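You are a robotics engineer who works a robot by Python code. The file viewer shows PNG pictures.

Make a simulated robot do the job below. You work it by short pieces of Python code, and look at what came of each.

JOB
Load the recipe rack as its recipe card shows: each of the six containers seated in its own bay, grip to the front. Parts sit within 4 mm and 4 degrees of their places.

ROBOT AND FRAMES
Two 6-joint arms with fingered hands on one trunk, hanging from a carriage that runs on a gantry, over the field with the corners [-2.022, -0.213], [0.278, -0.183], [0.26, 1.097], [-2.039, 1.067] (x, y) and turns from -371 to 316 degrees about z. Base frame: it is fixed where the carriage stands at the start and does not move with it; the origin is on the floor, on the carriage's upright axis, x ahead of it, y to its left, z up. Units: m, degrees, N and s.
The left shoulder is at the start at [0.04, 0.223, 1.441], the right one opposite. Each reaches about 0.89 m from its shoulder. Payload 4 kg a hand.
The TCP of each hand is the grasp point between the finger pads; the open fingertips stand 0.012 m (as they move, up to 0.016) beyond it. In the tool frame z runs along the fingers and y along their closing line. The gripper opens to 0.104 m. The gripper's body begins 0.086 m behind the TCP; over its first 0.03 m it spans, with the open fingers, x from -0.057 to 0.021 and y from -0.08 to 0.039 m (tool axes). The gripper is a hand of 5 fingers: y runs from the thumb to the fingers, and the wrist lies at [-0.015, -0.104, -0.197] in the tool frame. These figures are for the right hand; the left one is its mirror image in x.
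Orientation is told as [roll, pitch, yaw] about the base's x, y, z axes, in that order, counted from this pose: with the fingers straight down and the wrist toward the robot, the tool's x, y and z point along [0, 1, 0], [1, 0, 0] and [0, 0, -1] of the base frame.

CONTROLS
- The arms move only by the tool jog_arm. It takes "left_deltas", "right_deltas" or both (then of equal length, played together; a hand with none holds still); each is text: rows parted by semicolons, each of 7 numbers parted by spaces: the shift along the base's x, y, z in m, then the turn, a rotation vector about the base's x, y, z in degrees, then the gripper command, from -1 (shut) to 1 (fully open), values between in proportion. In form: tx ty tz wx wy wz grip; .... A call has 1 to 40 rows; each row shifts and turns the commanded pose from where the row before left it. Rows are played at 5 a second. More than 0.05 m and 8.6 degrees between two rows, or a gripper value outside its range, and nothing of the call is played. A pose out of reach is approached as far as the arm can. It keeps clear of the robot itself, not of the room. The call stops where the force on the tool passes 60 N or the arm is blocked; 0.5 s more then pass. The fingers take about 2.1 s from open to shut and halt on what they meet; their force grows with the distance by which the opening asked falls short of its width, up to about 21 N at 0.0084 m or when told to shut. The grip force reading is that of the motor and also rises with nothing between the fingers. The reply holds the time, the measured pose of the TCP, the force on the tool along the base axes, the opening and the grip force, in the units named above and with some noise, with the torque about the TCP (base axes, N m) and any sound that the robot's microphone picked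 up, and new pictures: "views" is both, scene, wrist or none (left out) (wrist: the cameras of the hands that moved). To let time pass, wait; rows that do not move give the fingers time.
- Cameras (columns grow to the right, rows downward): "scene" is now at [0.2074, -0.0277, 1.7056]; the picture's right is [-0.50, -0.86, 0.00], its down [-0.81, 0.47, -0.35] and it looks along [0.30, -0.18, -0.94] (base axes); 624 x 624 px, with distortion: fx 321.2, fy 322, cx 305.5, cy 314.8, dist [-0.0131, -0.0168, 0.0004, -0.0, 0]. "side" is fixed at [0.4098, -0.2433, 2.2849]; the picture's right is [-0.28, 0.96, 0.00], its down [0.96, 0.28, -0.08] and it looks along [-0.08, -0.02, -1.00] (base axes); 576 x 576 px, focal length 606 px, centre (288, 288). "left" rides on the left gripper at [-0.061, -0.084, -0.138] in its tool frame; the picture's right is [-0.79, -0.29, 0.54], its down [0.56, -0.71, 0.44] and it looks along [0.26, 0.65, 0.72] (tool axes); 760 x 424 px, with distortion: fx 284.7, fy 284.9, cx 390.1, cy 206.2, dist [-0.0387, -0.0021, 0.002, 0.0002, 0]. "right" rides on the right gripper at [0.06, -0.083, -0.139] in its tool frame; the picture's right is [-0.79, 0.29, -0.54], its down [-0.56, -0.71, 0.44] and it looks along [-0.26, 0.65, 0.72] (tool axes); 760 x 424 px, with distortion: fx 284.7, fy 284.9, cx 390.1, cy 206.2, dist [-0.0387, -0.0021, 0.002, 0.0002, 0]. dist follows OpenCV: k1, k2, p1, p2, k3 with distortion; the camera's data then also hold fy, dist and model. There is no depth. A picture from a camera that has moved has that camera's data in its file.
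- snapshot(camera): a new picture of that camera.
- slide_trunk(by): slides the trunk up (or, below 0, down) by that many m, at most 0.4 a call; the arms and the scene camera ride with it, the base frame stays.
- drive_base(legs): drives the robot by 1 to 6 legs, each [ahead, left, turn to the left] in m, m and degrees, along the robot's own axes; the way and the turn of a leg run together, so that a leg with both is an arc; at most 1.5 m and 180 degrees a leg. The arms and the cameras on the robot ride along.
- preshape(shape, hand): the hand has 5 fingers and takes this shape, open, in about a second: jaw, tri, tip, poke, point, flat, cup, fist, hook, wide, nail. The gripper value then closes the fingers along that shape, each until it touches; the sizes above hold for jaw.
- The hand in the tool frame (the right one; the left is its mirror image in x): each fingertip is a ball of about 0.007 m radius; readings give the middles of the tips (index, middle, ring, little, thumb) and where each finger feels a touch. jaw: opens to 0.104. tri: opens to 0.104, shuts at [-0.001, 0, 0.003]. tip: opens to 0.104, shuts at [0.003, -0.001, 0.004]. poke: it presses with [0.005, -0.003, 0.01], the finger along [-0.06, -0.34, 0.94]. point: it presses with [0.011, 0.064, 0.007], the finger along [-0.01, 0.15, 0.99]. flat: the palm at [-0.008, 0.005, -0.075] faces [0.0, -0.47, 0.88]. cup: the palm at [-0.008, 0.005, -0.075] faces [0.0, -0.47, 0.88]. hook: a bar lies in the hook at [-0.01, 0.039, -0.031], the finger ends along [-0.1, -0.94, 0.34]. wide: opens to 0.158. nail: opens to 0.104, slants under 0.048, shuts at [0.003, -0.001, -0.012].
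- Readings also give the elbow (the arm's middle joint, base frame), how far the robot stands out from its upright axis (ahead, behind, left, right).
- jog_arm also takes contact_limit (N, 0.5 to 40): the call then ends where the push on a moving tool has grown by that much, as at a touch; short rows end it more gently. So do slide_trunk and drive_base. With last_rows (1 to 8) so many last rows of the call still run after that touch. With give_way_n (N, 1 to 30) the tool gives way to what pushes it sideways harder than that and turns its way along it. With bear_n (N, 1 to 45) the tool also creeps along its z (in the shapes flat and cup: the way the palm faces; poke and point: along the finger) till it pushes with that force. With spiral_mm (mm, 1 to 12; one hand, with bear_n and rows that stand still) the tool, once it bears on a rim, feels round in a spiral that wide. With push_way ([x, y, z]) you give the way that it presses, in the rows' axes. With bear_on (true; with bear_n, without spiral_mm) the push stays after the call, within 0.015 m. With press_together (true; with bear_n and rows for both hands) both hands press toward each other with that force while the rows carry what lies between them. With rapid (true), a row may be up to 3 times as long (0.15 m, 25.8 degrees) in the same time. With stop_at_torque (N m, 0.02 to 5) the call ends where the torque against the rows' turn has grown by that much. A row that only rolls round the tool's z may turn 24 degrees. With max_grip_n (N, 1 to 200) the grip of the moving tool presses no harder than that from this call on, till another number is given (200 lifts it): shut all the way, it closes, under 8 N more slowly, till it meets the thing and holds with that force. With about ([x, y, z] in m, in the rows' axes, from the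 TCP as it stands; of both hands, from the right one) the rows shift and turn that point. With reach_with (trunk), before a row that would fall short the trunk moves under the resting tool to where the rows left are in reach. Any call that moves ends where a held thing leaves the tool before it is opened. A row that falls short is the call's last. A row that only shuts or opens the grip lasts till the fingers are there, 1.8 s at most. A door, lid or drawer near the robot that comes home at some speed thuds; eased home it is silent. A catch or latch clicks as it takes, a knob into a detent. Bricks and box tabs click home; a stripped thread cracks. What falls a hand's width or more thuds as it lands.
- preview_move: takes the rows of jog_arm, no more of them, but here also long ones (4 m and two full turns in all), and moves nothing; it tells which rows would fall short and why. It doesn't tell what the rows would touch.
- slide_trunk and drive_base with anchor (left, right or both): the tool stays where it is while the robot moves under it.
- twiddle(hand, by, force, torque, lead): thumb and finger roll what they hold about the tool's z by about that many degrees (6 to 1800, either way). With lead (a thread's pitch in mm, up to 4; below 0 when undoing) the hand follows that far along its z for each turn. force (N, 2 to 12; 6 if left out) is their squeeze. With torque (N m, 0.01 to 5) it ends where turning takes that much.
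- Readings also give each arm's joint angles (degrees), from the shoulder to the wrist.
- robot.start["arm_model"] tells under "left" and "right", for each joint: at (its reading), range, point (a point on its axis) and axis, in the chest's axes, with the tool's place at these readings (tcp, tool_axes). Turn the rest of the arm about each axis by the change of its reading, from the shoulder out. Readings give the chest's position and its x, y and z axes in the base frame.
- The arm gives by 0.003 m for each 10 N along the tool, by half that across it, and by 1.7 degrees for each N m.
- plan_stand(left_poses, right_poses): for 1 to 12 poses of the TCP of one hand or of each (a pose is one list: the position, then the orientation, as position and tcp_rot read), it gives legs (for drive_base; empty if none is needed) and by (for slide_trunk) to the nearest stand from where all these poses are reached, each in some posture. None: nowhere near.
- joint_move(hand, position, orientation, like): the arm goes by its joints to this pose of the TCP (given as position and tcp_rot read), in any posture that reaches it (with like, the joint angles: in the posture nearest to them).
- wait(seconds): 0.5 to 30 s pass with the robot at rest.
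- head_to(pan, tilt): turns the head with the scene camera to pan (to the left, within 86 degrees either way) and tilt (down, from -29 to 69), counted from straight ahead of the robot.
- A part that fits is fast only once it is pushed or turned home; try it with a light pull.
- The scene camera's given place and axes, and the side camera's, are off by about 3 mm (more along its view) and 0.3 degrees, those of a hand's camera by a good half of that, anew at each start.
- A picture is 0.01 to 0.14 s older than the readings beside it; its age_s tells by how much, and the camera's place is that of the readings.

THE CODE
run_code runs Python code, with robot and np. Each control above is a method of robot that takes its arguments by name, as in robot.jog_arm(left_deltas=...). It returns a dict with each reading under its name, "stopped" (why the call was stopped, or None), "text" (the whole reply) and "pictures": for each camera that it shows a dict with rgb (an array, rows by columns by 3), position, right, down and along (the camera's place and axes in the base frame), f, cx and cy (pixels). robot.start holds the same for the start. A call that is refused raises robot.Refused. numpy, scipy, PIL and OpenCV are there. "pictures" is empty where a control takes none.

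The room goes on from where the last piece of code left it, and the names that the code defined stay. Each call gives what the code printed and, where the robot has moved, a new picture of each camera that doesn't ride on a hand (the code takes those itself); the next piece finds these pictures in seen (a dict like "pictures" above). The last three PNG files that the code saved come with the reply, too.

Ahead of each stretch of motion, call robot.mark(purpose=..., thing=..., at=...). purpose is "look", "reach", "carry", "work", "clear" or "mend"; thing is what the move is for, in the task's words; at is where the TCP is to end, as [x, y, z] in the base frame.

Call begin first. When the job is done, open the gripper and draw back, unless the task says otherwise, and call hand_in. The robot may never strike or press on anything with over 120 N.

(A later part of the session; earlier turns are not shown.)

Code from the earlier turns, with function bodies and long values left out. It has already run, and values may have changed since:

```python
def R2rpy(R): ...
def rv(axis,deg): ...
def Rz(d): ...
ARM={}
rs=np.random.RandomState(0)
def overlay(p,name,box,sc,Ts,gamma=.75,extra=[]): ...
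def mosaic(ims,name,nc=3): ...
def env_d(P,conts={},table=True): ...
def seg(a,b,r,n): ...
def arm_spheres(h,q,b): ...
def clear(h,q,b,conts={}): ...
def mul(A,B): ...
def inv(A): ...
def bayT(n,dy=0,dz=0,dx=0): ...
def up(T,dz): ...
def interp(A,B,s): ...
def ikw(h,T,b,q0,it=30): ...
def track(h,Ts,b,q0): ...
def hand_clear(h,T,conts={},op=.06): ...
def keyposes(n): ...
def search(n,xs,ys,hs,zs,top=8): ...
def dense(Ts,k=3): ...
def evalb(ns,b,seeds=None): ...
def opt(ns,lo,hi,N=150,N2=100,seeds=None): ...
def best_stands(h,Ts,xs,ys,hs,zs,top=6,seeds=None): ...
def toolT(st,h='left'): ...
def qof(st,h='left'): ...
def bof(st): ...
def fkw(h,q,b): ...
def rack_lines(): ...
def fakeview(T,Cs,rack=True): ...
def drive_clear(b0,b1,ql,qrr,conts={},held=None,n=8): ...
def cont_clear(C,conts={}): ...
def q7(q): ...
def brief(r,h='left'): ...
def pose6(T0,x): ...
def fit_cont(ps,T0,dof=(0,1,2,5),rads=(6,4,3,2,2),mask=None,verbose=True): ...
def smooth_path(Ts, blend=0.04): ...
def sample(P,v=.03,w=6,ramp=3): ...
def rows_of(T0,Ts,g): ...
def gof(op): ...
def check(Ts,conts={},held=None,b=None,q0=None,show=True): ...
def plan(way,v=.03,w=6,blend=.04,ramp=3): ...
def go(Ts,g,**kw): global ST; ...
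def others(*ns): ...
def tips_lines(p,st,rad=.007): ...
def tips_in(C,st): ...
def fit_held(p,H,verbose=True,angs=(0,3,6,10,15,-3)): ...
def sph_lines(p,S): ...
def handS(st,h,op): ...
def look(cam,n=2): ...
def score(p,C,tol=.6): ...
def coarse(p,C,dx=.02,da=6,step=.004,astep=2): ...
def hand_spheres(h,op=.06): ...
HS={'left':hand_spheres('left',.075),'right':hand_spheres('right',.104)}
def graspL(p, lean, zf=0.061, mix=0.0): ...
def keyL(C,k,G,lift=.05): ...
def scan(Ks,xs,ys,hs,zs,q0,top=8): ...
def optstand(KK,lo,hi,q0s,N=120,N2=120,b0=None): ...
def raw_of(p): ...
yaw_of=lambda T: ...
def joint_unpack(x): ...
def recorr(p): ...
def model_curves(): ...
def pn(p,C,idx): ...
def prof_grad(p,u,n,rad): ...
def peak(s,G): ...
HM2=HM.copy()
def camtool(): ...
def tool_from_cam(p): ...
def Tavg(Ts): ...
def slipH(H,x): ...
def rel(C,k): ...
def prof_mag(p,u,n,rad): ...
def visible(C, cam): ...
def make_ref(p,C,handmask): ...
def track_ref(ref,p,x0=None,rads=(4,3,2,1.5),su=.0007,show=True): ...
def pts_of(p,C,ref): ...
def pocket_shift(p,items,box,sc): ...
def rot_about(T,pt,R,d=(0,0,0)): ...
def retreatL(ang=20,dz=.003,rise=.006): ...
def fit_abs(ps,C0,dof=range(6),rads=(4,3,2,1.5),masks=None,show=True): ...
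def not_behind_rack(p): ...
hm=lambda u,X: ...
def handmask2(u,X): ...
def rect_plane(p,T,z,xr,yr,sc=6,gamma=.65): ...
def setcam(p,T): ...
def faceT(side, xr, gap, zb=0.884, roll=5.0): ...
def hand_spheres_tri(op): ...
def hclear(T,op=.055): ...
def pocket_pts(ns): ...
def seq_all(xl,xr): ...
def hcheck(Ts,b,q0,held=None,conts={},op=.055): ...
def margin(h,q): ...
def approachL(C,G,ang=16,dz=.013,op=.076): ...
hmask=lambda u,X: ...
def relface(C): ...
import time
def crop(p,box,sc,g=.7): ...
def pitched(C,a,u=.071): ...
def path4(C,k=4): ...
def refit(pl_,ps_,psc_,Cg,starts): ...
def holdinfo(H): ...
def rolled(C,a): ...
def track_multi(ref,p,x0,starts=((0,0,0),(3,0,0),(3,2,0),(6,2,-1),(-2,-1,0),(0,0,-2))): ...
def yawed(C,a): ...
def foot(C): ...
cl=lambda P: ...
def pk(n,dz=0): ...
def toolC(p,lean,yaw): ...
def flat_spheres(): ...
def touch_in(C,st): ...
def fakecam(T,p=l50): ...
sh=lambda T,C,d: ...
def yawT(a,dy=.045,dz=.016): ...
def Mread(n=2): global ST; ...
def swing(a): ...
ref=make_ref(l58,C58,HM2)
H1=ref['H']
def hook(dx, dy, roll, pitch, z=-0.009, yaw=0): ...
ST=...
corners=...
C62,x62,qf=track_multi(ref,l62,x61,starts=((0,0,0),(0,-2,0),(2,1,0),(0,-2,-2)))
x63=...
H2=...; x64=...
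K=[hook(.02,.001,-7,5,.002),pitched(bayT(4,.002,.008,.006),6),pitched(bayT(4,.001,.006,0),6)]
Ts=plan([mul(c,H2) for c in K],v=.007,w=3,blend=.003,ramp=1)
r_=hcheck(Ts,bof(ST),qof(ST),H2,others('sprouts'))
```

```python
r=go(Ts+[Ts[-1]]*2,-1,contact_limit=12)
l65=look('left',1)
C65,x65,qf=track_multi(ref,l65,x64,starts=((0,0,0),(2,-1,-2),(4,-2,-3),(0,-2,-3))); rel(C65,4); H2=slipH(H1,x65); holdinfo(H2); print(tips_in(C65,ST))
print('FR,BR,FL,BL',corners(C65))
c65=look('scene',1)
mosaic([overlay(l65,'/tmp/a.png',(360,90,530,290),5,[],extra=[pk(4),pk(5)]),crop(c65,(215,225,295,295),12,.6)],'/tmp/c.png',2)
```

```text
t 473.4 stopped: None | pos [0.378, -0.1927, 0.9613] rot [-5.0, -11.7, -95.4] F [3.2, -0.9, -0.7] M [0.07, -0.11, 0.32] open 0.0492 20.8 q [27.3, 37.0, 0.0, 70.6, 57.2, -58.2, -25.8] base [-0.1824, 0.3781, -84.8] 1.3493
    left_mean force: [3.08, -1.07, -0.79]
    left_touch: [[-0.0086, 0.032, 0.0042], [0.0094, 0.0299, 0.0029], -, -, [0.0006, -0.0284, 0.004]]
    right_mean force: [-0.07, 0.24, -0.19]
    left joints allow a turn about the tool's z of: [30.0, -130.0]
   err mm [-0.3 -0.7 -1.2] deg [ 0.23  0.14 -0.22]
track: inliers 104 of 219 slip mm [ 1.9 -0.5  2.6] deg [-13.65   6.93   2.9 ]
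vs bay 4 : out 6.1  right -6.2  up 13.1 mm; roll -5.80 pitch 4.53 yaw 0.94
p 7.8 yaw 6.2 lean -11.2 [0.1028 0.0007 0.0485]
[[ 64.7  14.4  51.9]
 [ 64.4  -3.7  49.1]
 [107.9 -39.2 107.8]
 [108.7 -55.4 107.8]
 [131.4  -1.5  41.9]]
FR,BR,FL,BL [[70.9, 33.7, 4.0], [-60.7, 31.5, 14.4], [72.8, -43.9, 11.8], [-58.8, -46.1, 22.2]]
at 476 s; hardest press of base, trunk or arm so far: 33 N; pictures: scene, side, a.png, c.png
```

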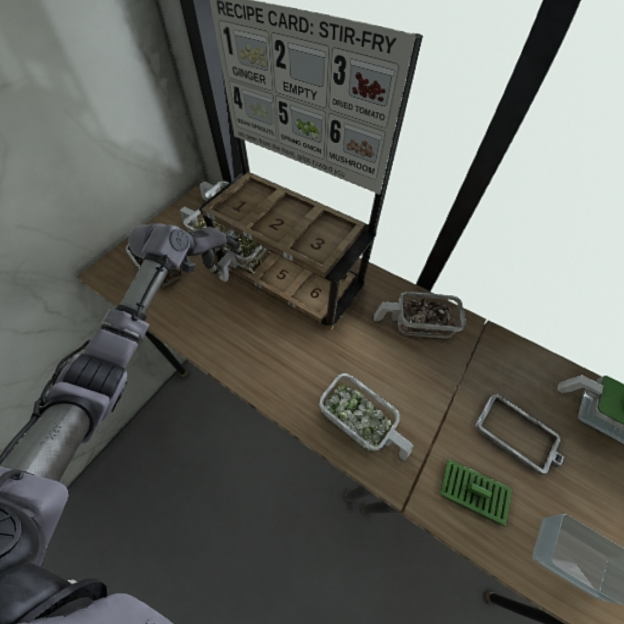

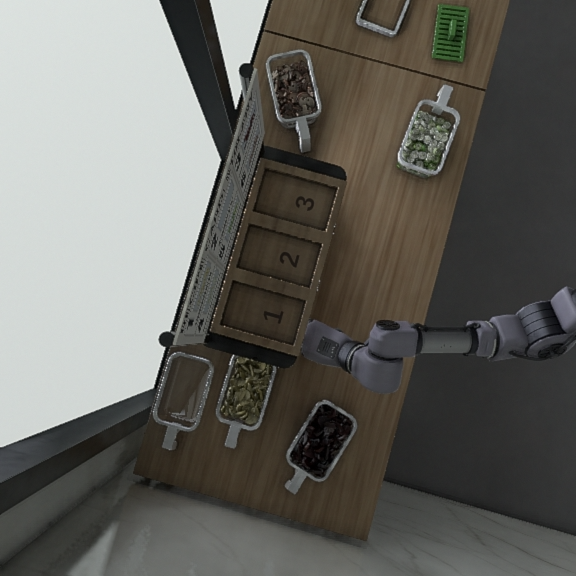

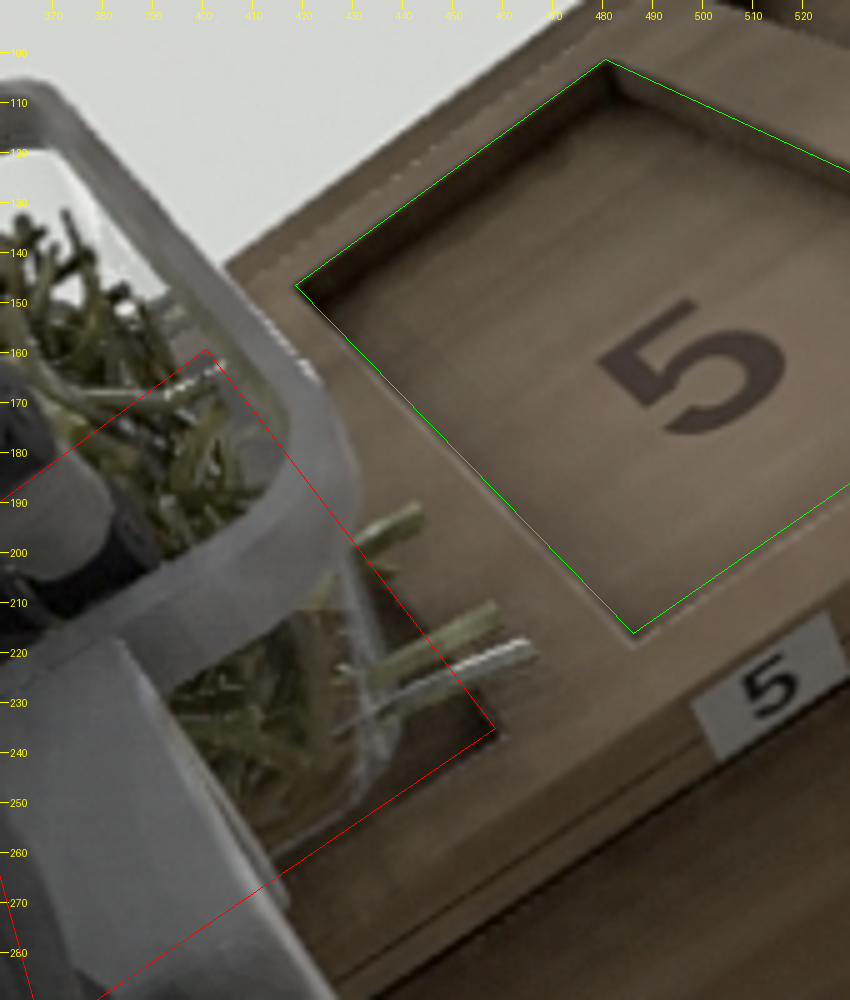

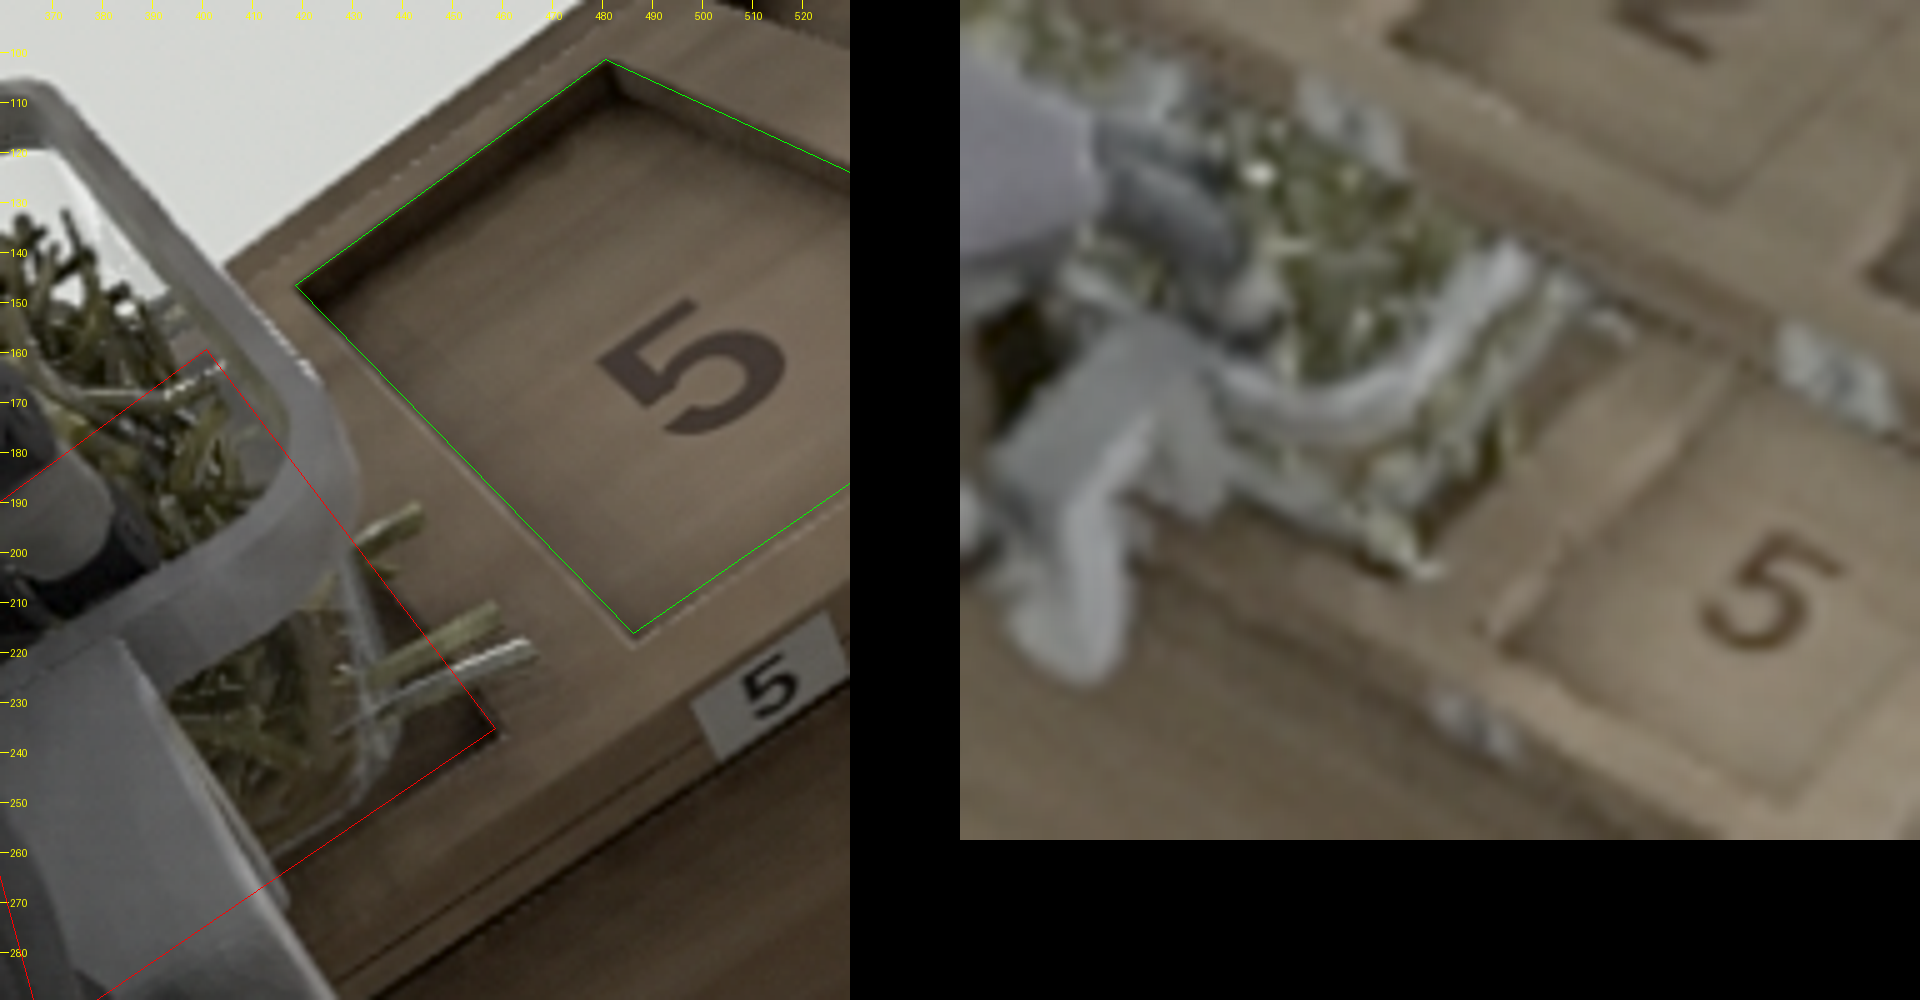

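View /tmp/c.png

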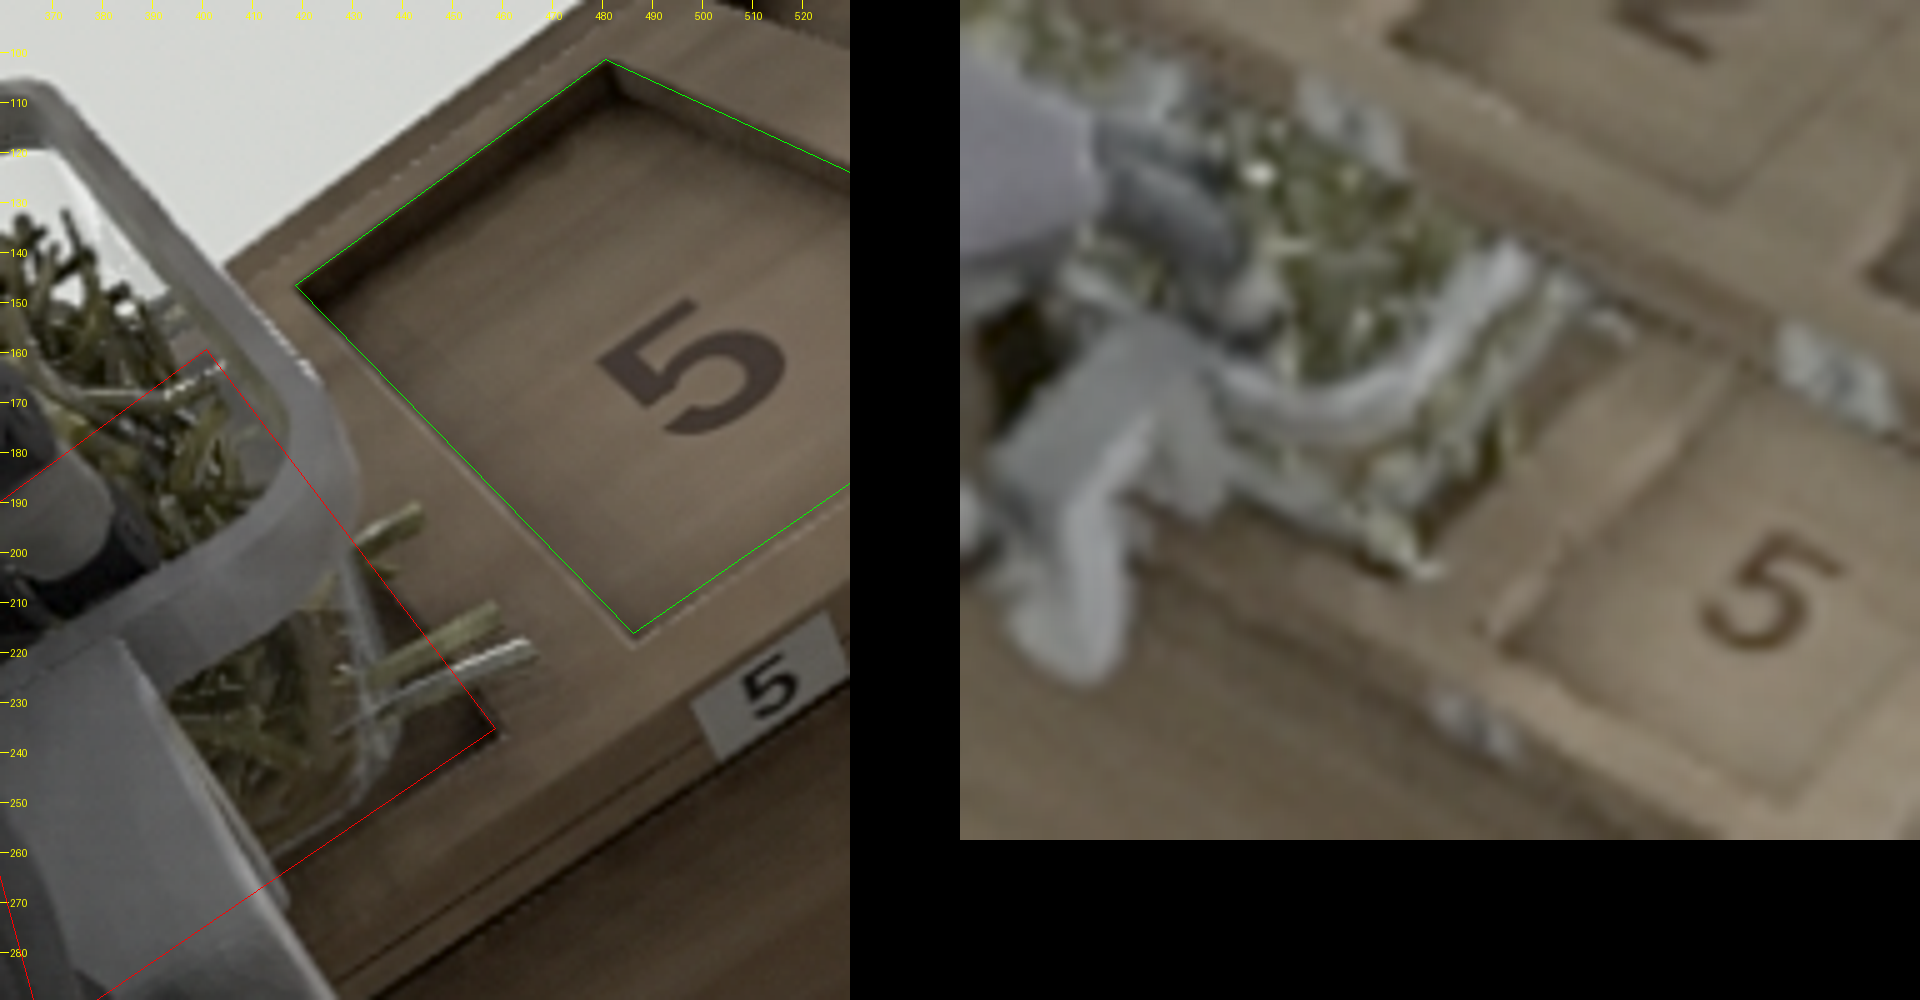

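```python
for i in range(4):
    ST=robot.wait(seconds=1); print(ST['t'],ST['left_mean force'],ST['left_wrist_torque'])
l66=look('left',1); c66=look('scene',1); s66=look('side',1)
C66=refit(l66,s66,c66,C65,[(0,0,0),(-3,0,0),(0,2,2)]); rel(C66,4); print('FR,BR,FL,BL',corners(C66)); print(tips_in(C66,ST))
mosaic([overlay(l66,'/tmp/a.png',(300,80,530,370),3.5,[C66],extra=[pk(4),pk(5)]),overlay(c66,'/tmp/a.png',(215,225,295,295),12,[C66])],'/tmp/c.png',2)
```

```text
481.4 [3.03, -0.38, -1.15] [0.1, -0.07, 0.32]
482.8 [2.61, -0.24, -1.17] [0.11, -0.08, 0.25]
484.1 [2.8, -0.37, -1.58] [0.09, -0.04, 0.26]
485.5 [2.44, -0.47, -1.21] [0.11, -0.07, 0.29]
159 [ 0.3925 -0.3004  0.9181] [-9.4  6.3 92.5]
181 [ 0.3925 -0.3002  0.9177] [-9.3  6.8 92.4]
136 [ 0.3924 -0.2985  0.9198] [-9.4  5.  92.9]
vs bay 4 : out 1.7  right -11.3  up 10.7 mm; roll -9.27 pitch 6.76 yaw 1.60
FR,BR,FL,BL [[65.4, 29.0, -3.3], [-65.6, 25.3, 12.2], [69.0, -47.9, 9.1], [-62.0, -51.6, 24.7]]
[[ 67.6  15.   58.5]
 [ 67.   -2.9  54.5]
 [107.7 -42.8 112.4]
 [108.3 -58.9 111.5]
 [134.3  -1.6  49.9]]
at 487 s; hardest press of base, trunk or arm so far: 33 N; pictures: scene, side, a.png, c.png
```

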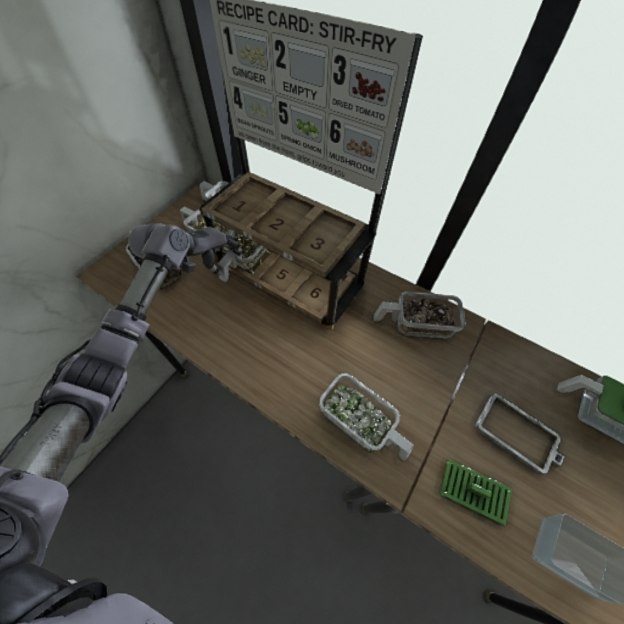

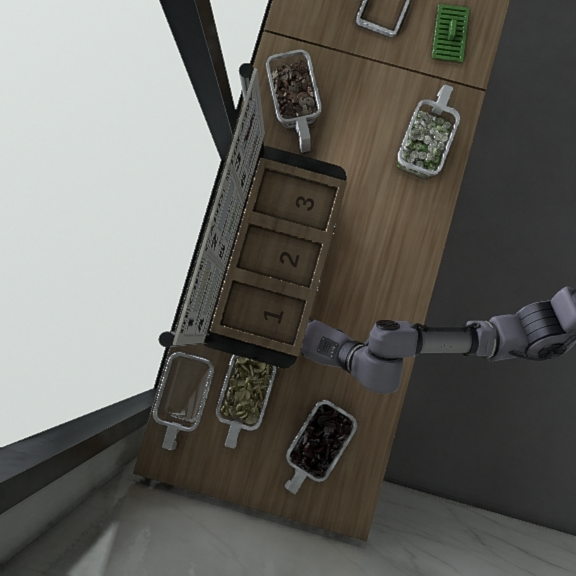

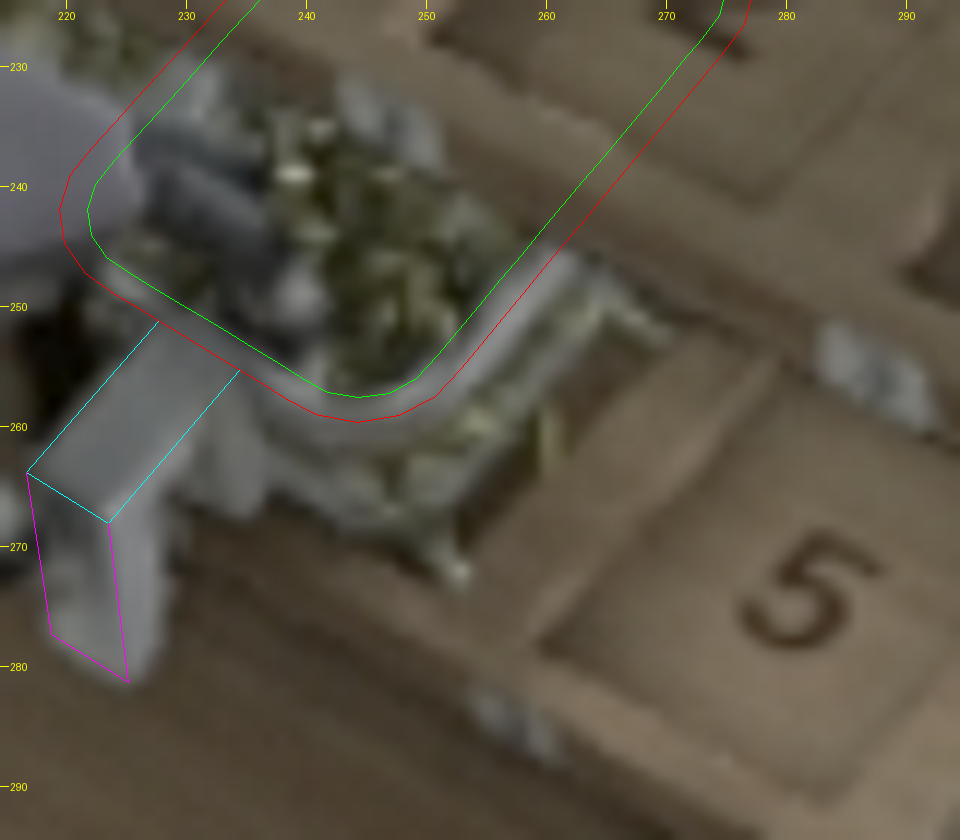

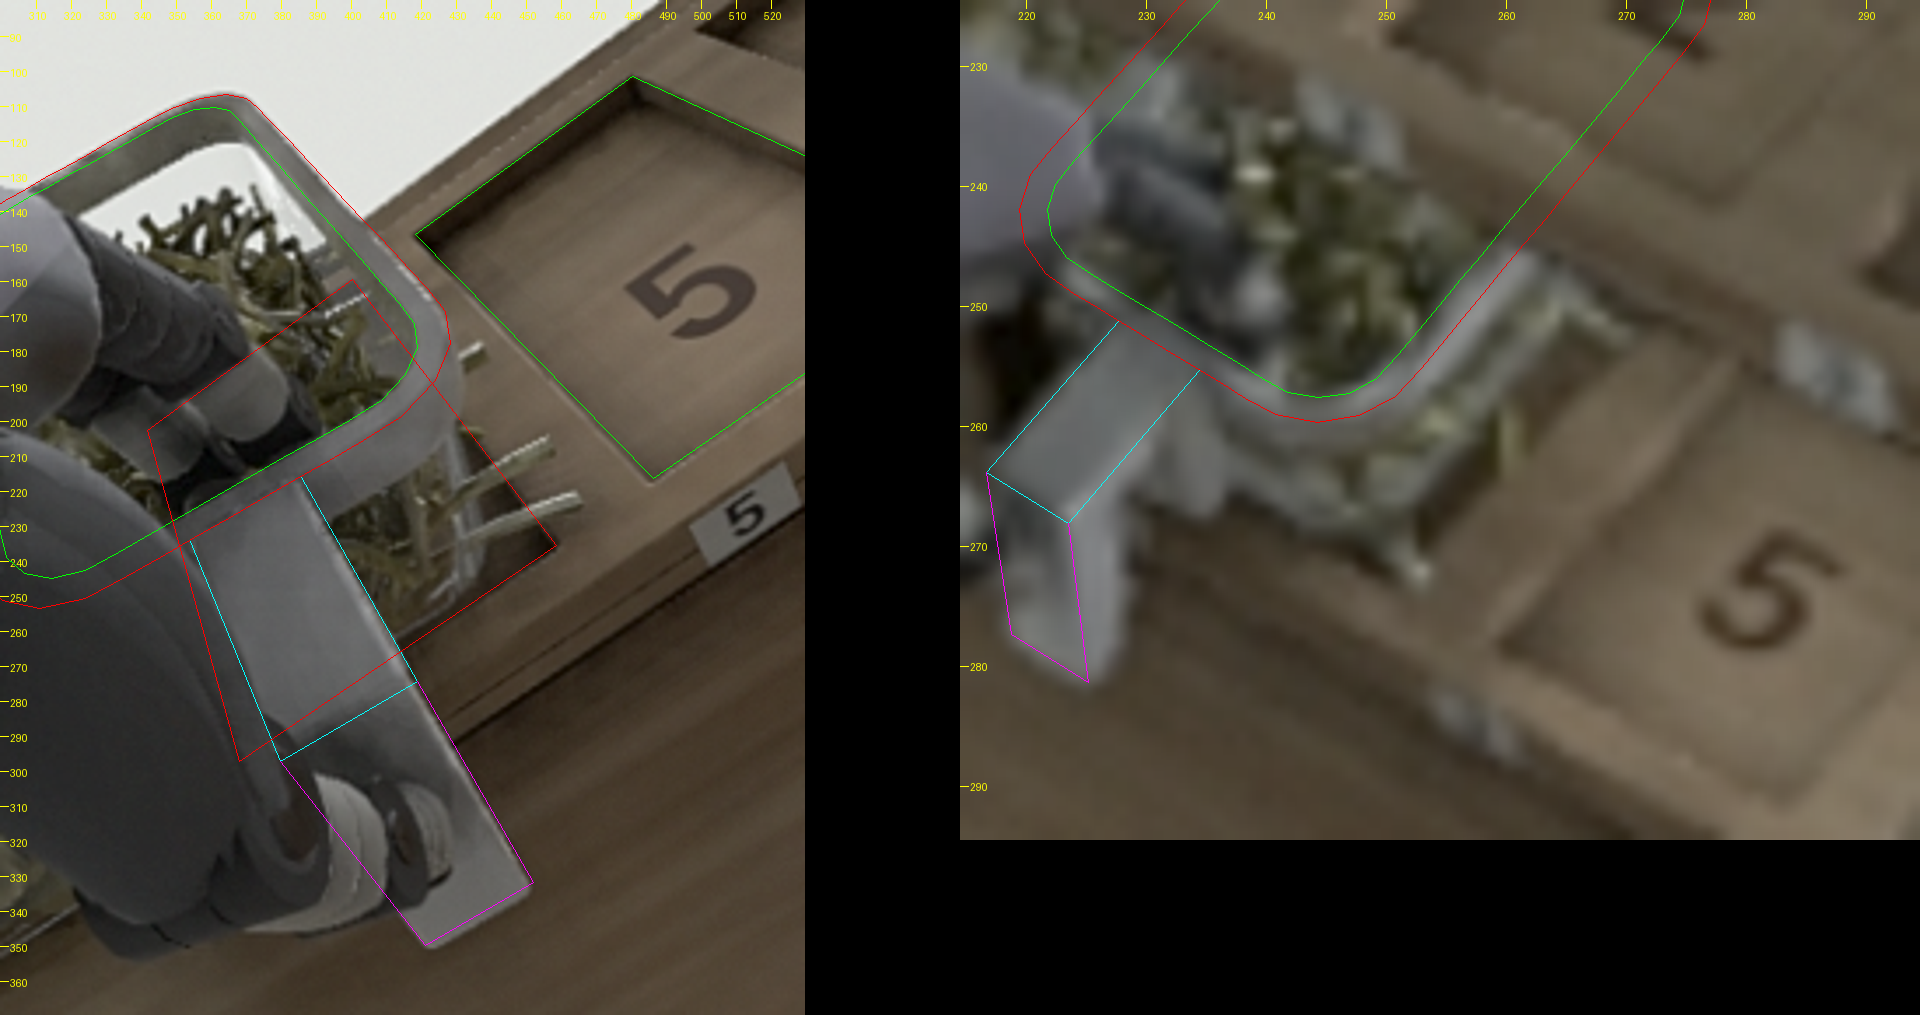

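View /tmp/c.png

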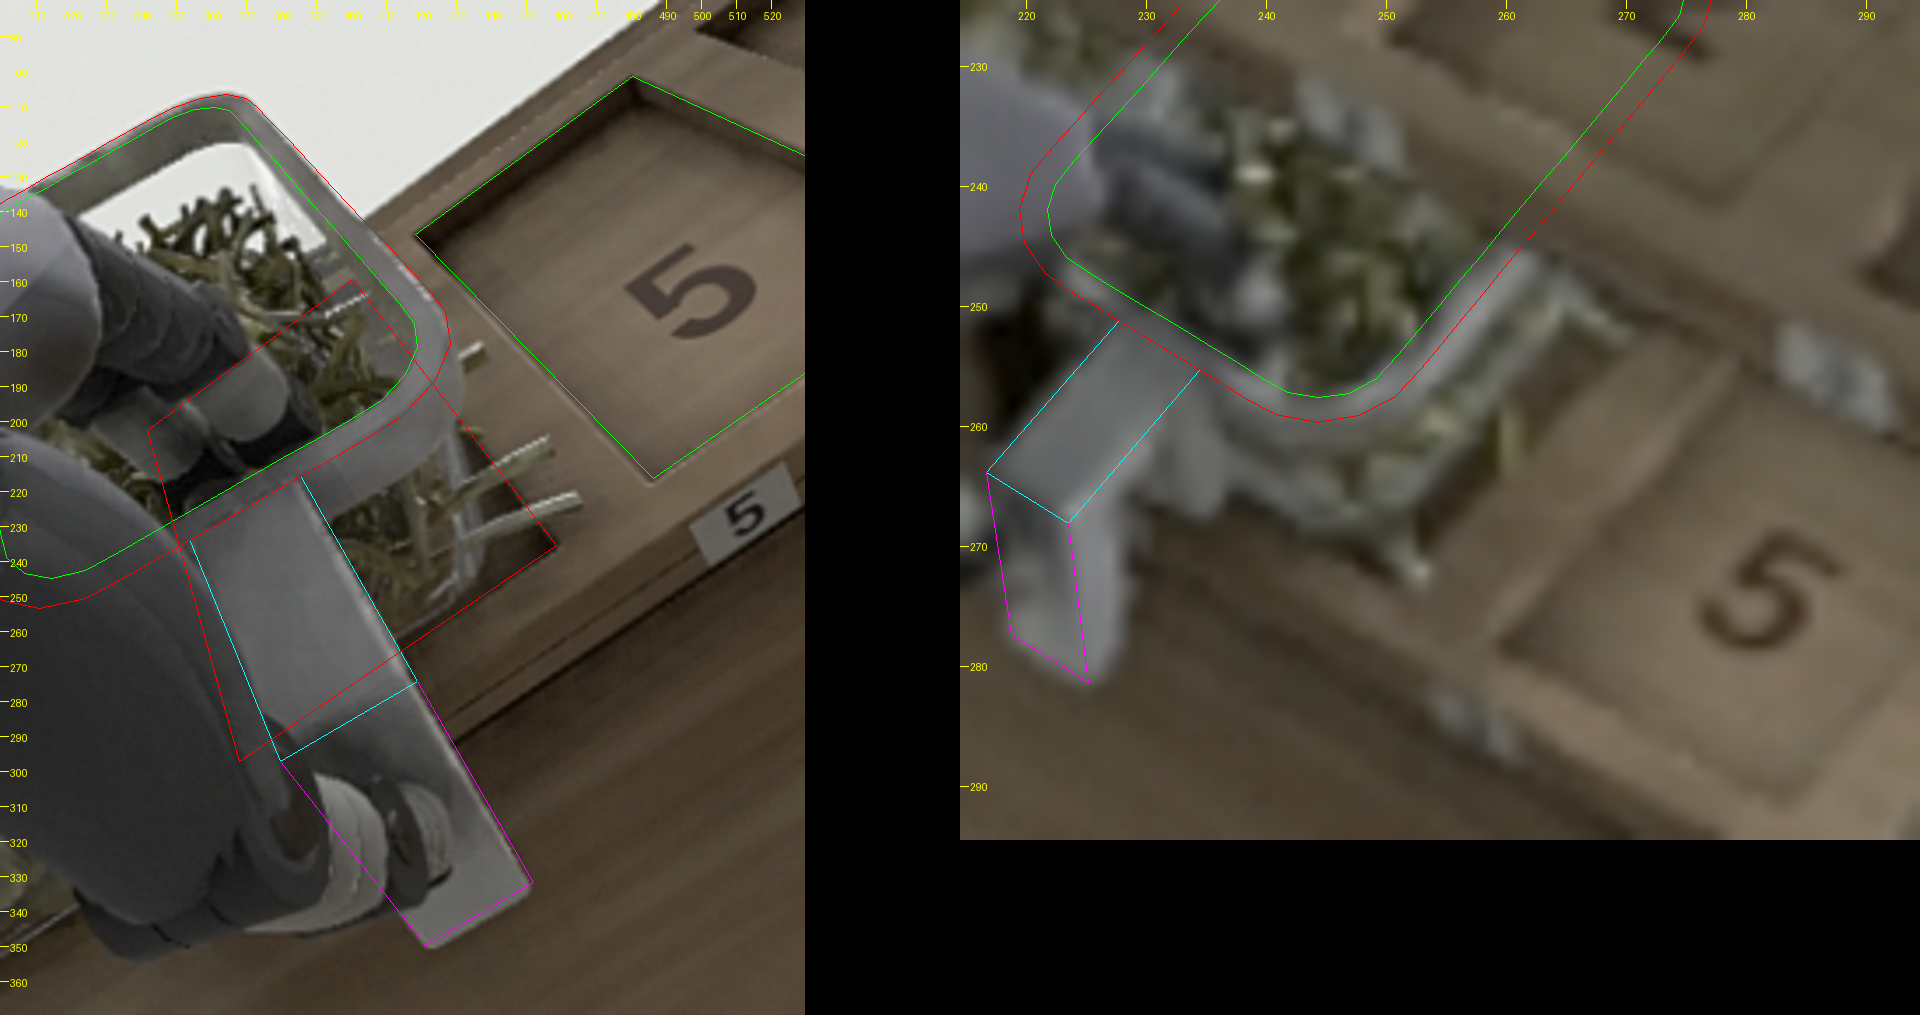

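```python
ref=make_ref(l66,C66,HM2); H1=ref['H']; H2=H1; holdinfo(H2); print(len(ref['idx']))
K=[hook(.017,.006,-6,9,.0,.5),hook(.015,.012,-2,10,.008),hook(.003,.008,0,10,.008),hook(.0,.002,0,8,.003)]
Ts=plan([mul(c,H2) for c in K],v=.007,w=3,blend=.003,ramp=1)
r_=hcheck(Ts,bof(ST),qof(ST),H2,others('sprouts')); print([hclear(T) for T in Ts])
for c in [hook(0,.002,0,4,-.007),hook(0,.002,0,1,-.007)]: print(hclear(mul(c,H2)),hclear(mul(c,H2),.074))
H=hand_spheres_tri(.055); print(H[[-17,-25,-26]])
```

```text
p 6.1 yaw 6.9 lean -15.1 [0.1045 0.0004 0.0555]
204
rows 8 margin 43 maxstep 4.9 end [ 32.  39.  61.  72. -61. -34.] {'rack': 0.002, 'table': 0.079, 'ginger': 0.073, 'c:rack': -0.001, 'c:table': 0.045, 'c:ginger': 0.03, 'c:empty': 0.077}
[(0.008, -17), (0.007, -17), (0.009, -17), (0.012, -17), (0.013, -17), (0.01, -17), (0.005, -17), (0.002, -17)]
(-0.004, -17) (-0.004, -17)
(-0.006, -17) (-0.006, -17)
[[ 0.045   0.02   -0.075   0.016 ]
 [ 0.027   0.027  -0.075   0.016 ]
 [ 0.0262  0.0148 -0.0855  0.017 ]]
at 487 s; hardest press of base, trunk or arm so far: 33 N; pictures: none, as the robot has not moved
```

```python
def hook(dx,dy,roll,pitch,z=-.009,yaw=0,k=4):
    B=bayT(k,dy,z,dx); pt=np.array([.066,.039,0]); R=Rz(yaw)@B[0]@rv([0,1,0],pitch)@rv([1,0,0],roll)
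    return R,B[0]@pt+B[1]-R@pt
K=[hook(.019,.003,-9,9,.0,.5),hook(.017,.016,-8,10,.011),hook(-.02,.022,-8,10,.013),hook(.03,.02,-8,10,.013,k=5),hook(.022,.002,-9,9,.006,k=5)]
Ts=plan([mul(c,H2) for c in K],v=.015,w=3,blend=.008,ramp=2)
r_=hcheck(Ts,bof(ST),qof(ST),H2,others('sprouts')); print([hclear(T)[0] for T in Ts])
for c in [hook(.022,.002,-9,6,-.007,k=5),hook(.022,.002,-9,3,-.007,k=5)]: print(hclear(mul(c,H2)),hclear(mul(c,H2),.074))
# paddle pose
def flat_spheres():
    S=[]
    for xk,xt,yt_,zt in [(.011,.0156,.096,-.025),(-.008,-.0097,.1057,-.0195),(-.027,-.035,.097,-.024),(-.045,-.0594,.0754,-.036)]:
        k=[xk,.027 if xk>-.04 else .02,-.075]
        S+=seg([xk*.6-.006,-.046,-.138],k,(.022,.016),7)+seg(k,[xt,yt_,zt],(.011,.007),8)
    S+=seg([.003,-.03,-.09],[.041,.0556,-.047],(.023,.009),6)
    S+=[np.r_[-.015,-.0715,-.153,.036],np.r_[-.015,-.1046,-.197,.058],np.r_[.062,-.088,-.145,.021],np.r_[.03,-.085,-.155,.014]]
    S=np.array(S); S[:,0]*=-1; return S
def paddle(al,be,tip):
    f=np.array([-np.cos(np.radians(al)),0,-np.sin(np.radians(al))]); n=np.array([0,1.,0]); c,s=np.cos(np.radians(be)),np.sin(np.radians(be))
    f,n=c*f+s*n,c*n-s*f; y=.882*f-.471*n; z=.471*f+.882*n; R=np.c_[np.cross(y,z),y,z]
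    return R,np.array(tip)-R@[.035,.097,-.024]
B5=bayT(5); Ch=hook(.022,0,-8,0,-.008,k=5)
for al in (40,45,50):
    G=paddle(al,12,[.012,-.07,.014]); S=flat_spheres(); P=S[:,:3]@G[0].T+G[1]
    print(al,(P[[14,29,44,59,65]]*1000).round().tolist())
    HS['left']=S; check([mul(B5,paddle(al,12,t)) for t in ([.12,-.095,.04],[.012,-.095,.02],[.012,-.07,.014],[.012,-.042,.014])],{},None,bof(ST),np.array([20,25,78,-20,-50,-40.]))
```

```text
rows 13 margin 43 maxstep 4.0 end [ 18.  30.  90.  45. -60. -13.] {'rack': 0.008, 'ginger': 0.079, 'c:rack': -0.001, 'c:table': 0.046, 'c:ginger': 0.029, 'c:empty': 0.076}
[0.008, 0.01, 0.02, 0.022, 0.023, 0.024, 0.024, 0.023, 0.023, 0.023, 0.018, 0.014, 0.013]
(0.018, -26) (0.018, -26)
(0.012, -56) (0.012, -56)
40 [[-20.0, -71.0, 54.0], [-12.0, -68.0, 27.0], [12.0, -70.0, 14.0], [46.0, -76.0, 11.0], [-1.0, -81.0, 102.0]]
IK FAIL
45 [[-23.0, -71.0, 51.0], [-13.0, -68.0, 25.0], [12.0, -70.0, 14.0], [46.0, -76.0, 14.0], [-9.0, -81.0, 100.0]]
IK FAIL
50 [[-26.0, -71.0, 47.0], [-14.0, -68.0, 23.0], [12.0, -70.0, 14.0], [46.0, -76.0, 17.0], [-17.0, -81.0, 98.0]]
IK FAIL
at 487 s; hardest press of base, trunk or arm so far: 33 N; pictures: none, as the robot has not moved
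```

```python
def iks(T,b,n=40,h='left'):
    out=[]; rng=ARM[h]['rng']
    for i in range(n):
        q,e=ikw(h,T,b,rs.uniform(rng[:,0],rng[:,1]),60)
        if e<1e-3 and not any(np.abs(q-o).max()<2 for o in out): out.append(q)
    return out
T=mul(B5,paddle(45,12,[.012,-.07,.014])); print(R2rpy(T[0]),T[1],T[1]+T[0]@[.015,-.1046,-.197])
for b in [bof(ST),np.array([-.182,.378,-84.8,1.45]),np.array([-.1,.45,-95,1.35]),np.array([0,.4,-90,1.35]),np.array([0.05,.4,-100,1.4])]:
    print(b,[(q.round().tolist(),round(margin('left',q))) for q in iks(T,b)])
```

```text
[-74.498   42.7939 -67.0019] [ 0.2837 -0.255   1.0069] [ 0.4422 -0.1325  1.106 ]
[ -0.1842   0.379  -84.8      1.3493] []
[ -0.182   0.378 -84.8     1.45 ] []
[ -0.1    0.45 -95.     1.35] [([49.0, 33.0, 36.0, 74.0, -71.0, 44.0], 21)]
[  0.     0.4  -90.     1.35] [([30.0, 23.0, 76.0, 64.0, -70.0, 68.0], 45), ([32.0, 27.0, 51.0, -104.0, 65.0, -136.0], 36)]
[   0.05    0.4  -100.      1.4 ] [([15.0, 30.0, 84.0, 68.0, -57.0, 73.0], 46), ([17.0, 33.0, 58.0, -94.0, 54.0, -135.0], 37)]
at 487 s; hardest press of base, trunk or arm so far: 33 N; pictures: none, as the robot has not moved
```

```python
G2=graspL(21,12,.058)
Kp=dense([mul(B5,paddle(45,12,t)) for t in ([.13,-.09,.035],[.012,-.095,.02],[.012,-.042,.014])],2)
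Bq,Aq,Tq=approachL(bayT(5,0,-.007),G2,ang=18,dz=.013,op=.08)
Kg=dense([Bq,Aq,Tq,mul(bayT(5,0.02,.012),G2),mul(bayT(4,0.02,.012),G2),mul(bayT(4,0,-.007),G2),approachL(bayT(4,0,-.007),G2,ang=22,dz=.005,op=.074)[0]],2)
Kh=dense([mul(hook(.022,.002,-9,5,-.007,k=5),H2),mul(hook(.022,.002,-9,25,-.007,k=5),H2)],2)
t0=time.time()
best=[]
for x in (-.1,-.05,0,.05):
  for y in (.4,.45,.5):
    for hd in (-85,-95,-105):
      b=np.array([x,y,hd,1.35]); q1=track('left',Kp,b,np.array([30,23,76,64,-70,68.])); 
      if q1 is None: continue
      q2=track('left',Kg,b,np.array([5,25,90,0,-30,20.]))
      if q2 is None: continue
      best.append((min(min(margin('left',q) for q in q1),min(margin('left',q) for q in q2)),b,q1,q2))
best.sort(key=lambda o:-o[0])
for m_,b,q1,q2 in best[:6]:
    HS['left']=flat_spheres(); c1=min(clear('left',q,b)['rack'] for q in q1); HS['left']=hand_spheres_tri(.06); c2=min(clear('left',q,b)['rack'] for q in q2)
    print(round(m_),b,q1[0].round(),q1[-1].round(),q2[0].round(),q2[-1].round(),round(c1,3),round(c2,3))
```

```text
21 [   0.05    0.45 -105.      1.35] [-16.  64. 111.  81. -30.  96.] [ 18.  34.  84.  66. -58.  81.] [ -7.   3. 104. -49. -33.  44.] [-17.  30.  99. -58. -29.  83.] -0.012 0.025
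21 [   0.05    0.5  -105.      1.35] [ -0.  52. 100.  79. -46.  89.] [ 31.  30.  68.  65. -61.  72.] [  1.   5.  96. -47. -33.  44.] [ -7.  27.  91. -55. -26.  77.] -0.012 0.025
19 [   0.      0.5  -105.      1.35] [ -2.  60.  94.  93. -43.  79.] [ 32.  35.  62.  72. -62.  66.] [ -1.  14.  96. -42. -32.  48.] [-10.  37.  87. -59. -23.  91.] -0.012 0.025
17 [  -0.05    0.5  -105.      1.35] [ -2.  65.  86. 107. -44.  67.] [ 36.  39.  52.  78. -64.  58.] [ -4.  23.  95. -39. -31.  56.] [-13.  46.  82. -68. -21. 111.] -0.012 0.025
16 [  0.     0.4  -95.     1.35] [ -6.  54. 109.  83. -47.  85.] [ 22.  27.  84.  65. -66.  75.] [ -8.  -3. 109. -35. -28.  23.] [-15.  26.  99. -55. -19.  74.] -0.012 0.025
14 [ -0.05   0.4  -95.     1.35] [ -7.  62. 102.  98. -44.  74.] [ 24.  33.  78.  73. -66.  69.] [-10.   8. 108. -32. -28.  32.] [-17.  38.  93. -66. -18.  98.] -0.012 0.025
at 487 s; hardest press of base, trunk or arm so far: 33 N; pictures: none, as the robot has not moved
```

```python
b=np.array([.03,.45,-103,1.35]); HS['left']=flat_spheres()
for al in (25,30,35,40,45):
  for be in (8,12):
    out=[]
    q=np.array([15,30,84,66,-58,81.])
    for t in ([.012,-.095,.018],[.012,-.042,.014]):
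        T=mul(B5,paddle(al,be,t)); q,e=ikw('left',T,b,q); S=arm_spheres('left',q,b); d=env_d(S[:,:3])['rack']-S[:,3]; i=np.argsort(d)[:2]
        out.append((round(e,3),[(int(j-len(S)),round(d[j],3),((S[j,:3]-B5[1])@B5[0]*1000).round().tolist()) for j in i]))
    print(al,be,out)
```

```text
25 8 [(0.0, [(-11, np.float64(-0.001), [44.0, -99.0, 6.0]), (-12, np.float64(0.004), [52.0, -101.0, 12.0])]), (0.0, [(-11, np.float64(-0.005), [44.0, -46.0, 2.0]), (-12, np.float64(0.0), [52.0, -48.0, 8.0])])]
25 12 [(0.0, [(-11, np.float64(-0.001), [44.0, -101.0, 6.0]), (-12, np.float64(0.004), [52.0, -104.0, 12.0])]), (0.0, [(-11, np.float64(-0.005), [44.0, -48.0, 2.0]), (-12, np.float64(0.0), [52.0, -51.0, 8.0])])]
30 8 [(0.0, [(-11, np.float64(0.002), [45.0, -99.0, 9.0]), (-12, np.float64(0.008), [52.0, -101.0, 16.0])]), (0.0, [(-11, np.float64(-0.002), [45.0, -46.0, 5.0]), (-12, np.float64(0.004), [52.0, -48.0, 12.0])])]
30 12 [(0.0, [(-11, np.float64(0.002), [45.0, -101.0, 9.0]), (-12, np.float64(0.008), [52.0, -104.0, 15.0])]), (0.0, [(-11, np.float64(-0.002), [45.0, -48.0, 5.0]), (-12, np.float64(0.004), [52.0, -51.0, 11.0])])]
35 8 [(0.0, [(-11, np.float64(0.005), [46.0, -99.0, 12.0]), (-26, np.float64(0.011), [12.0, -95.0, 18.0])]), (0.0, [(-11, np.float64(0.001), [46.0, -46.0, 8.0]), (-26, np.float64(0.007), [12.0, -42.0, 14.0])])]
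35 12 [(0.0, [(-11, np.float64(0.005), [46.0, -101.0, 12.0]), (-26, np.float64(0.011), [12.0, -95.0, 18.0])]), (0.0, [(-11, np.float64(0.001), [46.0, -48.0, 8.0]), (-26, np.float64(0.007), [12.0, -42.0, 14.0])])]
40 8 [(0.0, [(-10, np.float64(0.002), [96.0, -113.0, 138.0]), (-69, np.float64(0.003), [109.0, -147.0, 148.0])]), (0.0, [(-11, np.float64(0.004), [46.0, -46.0, 11.0]), (-69, np.float64(0.006), [109.0, -94.0, 144.0])])]
40 12 [(0.0, [(-69, np.float64(0.003), [106.0, -158.0, 146.0]), (-10, np.float64(0.003), [95.0, -123.0, 137.0])]), (0.0, [(-11, np.float64(0.004), [46.0, -48.0, 11.0]), (-69, np.float64(0.006), [106.0, -105.0, 142.0])])]
45 8 [(0.0, [(-69, np.float64(-0.011), [98.0, -147.0, 156.0]), (-10, np.float64(-0.005), [86.0, -113.0, 145.0])]), (0.0, [(-69, np.float64(-0.008), [98.0, -94.0, 152.0]), (-70, np.float64(-0.002), [109.0, -100.0, 162.0])])]
45 12 [(0.0, [(-69, np.float64(-0.01), [95.0, -158.0, 154.0]), (-70, np.float64(-0.006), [106.0, -165.0, 163.0])]), (0.0, [(-69, np.float64(-0.007), [95.0, -105.0, 150.0]), (-70, np.float64(-0.005), [106.0, -112.0, 159.0])])]
at 487 s; hardest press of base, trunk or arm so far: 33 N; pictures: none, as the robot has not moved
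```

```python
Tend=mul(hook(.022,.002,-9,5,-.007,k=5),H2)
robot.mark(purpose="mend",thing="bean sprouts container",at=list(map(float,Tend[1])))
r=go(Ts,-1)
l67=look('left',1); c67=look('scene',1)
C67,x67,qf=track_multi(ref,l67,np.zeros(6),starts=((0,0,0),(3,0,-2),(3,-1,-4),(-2,1,0))); rel(C67,5); H2=slipH(H1,x67); holdinfo(H2); print(tips_in(C67,ST))
print('FR,BR,FL,BL',corners(C67,5))
mosaic([overlay(l67,'/tmp/a.png',(300,80,560,370),3.3,[C67],extra=[pk(6),pk(5)]),overlay(c67,'/tmp/a.png',(240,240,320,310),12,[C67])],'/tmp/c.png',2)
```

```text
t 491.2 stopped: None | pos [0.275, -0.1867, 0.9648] rot [-5.1, -13.7, -97.3] F [0.2, -0.3, -2.0] M [0.24, -0.06, 0.11] open 0.0487 20.6 q [17.7, 30.0, 0.0, 90.4, 45.7, -59.4, -12.9] base [-0.1824, 0.3781, -84.8] 1.3504
    left_touch: [[-0.0087, 0.0318, 0.0039], [0.0102, 0.029, 0.0037], -, -, [0.002, -0.0281, 0.0041]]
    left joints allow a turn about the tool's z of: [80.0, -170.0]
   err mm [-0.2  1.3 -2.3] deg [ 0.15  0.11 -0.21]
track: inliers 147 of 204 slip mm [-0.8 -1.1 -0.7] deg [ 7.24 -1.22 -3.09]
vs bay 5 : out 5.0  right -9.8  up 16.7 mm; roll -2.10 pitch 7.33 yaw -3.12
p 6.5 yaw 4.6 lean -7.8 [0.1052 0.0016 0.0561]
[[ 70.   13.6  56. ]
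 [ 69.2  -5.4  54.2]
 [114.  -34.8 115.9]
 [115.4 -50.9 116.9]
 [137.7  -1.4  48.8]]
FR,BR,FL,BL [[72.3, 25.6, 6.9], [-58.4, 32.7, 23.7], [68.4, -52.3, 9.7], [-62.3, -45.2, 26.5]]
at 493 s; hardest press of base, trunk or arm so far: 33 N; pictures: scene, side, a.png, c.png
```

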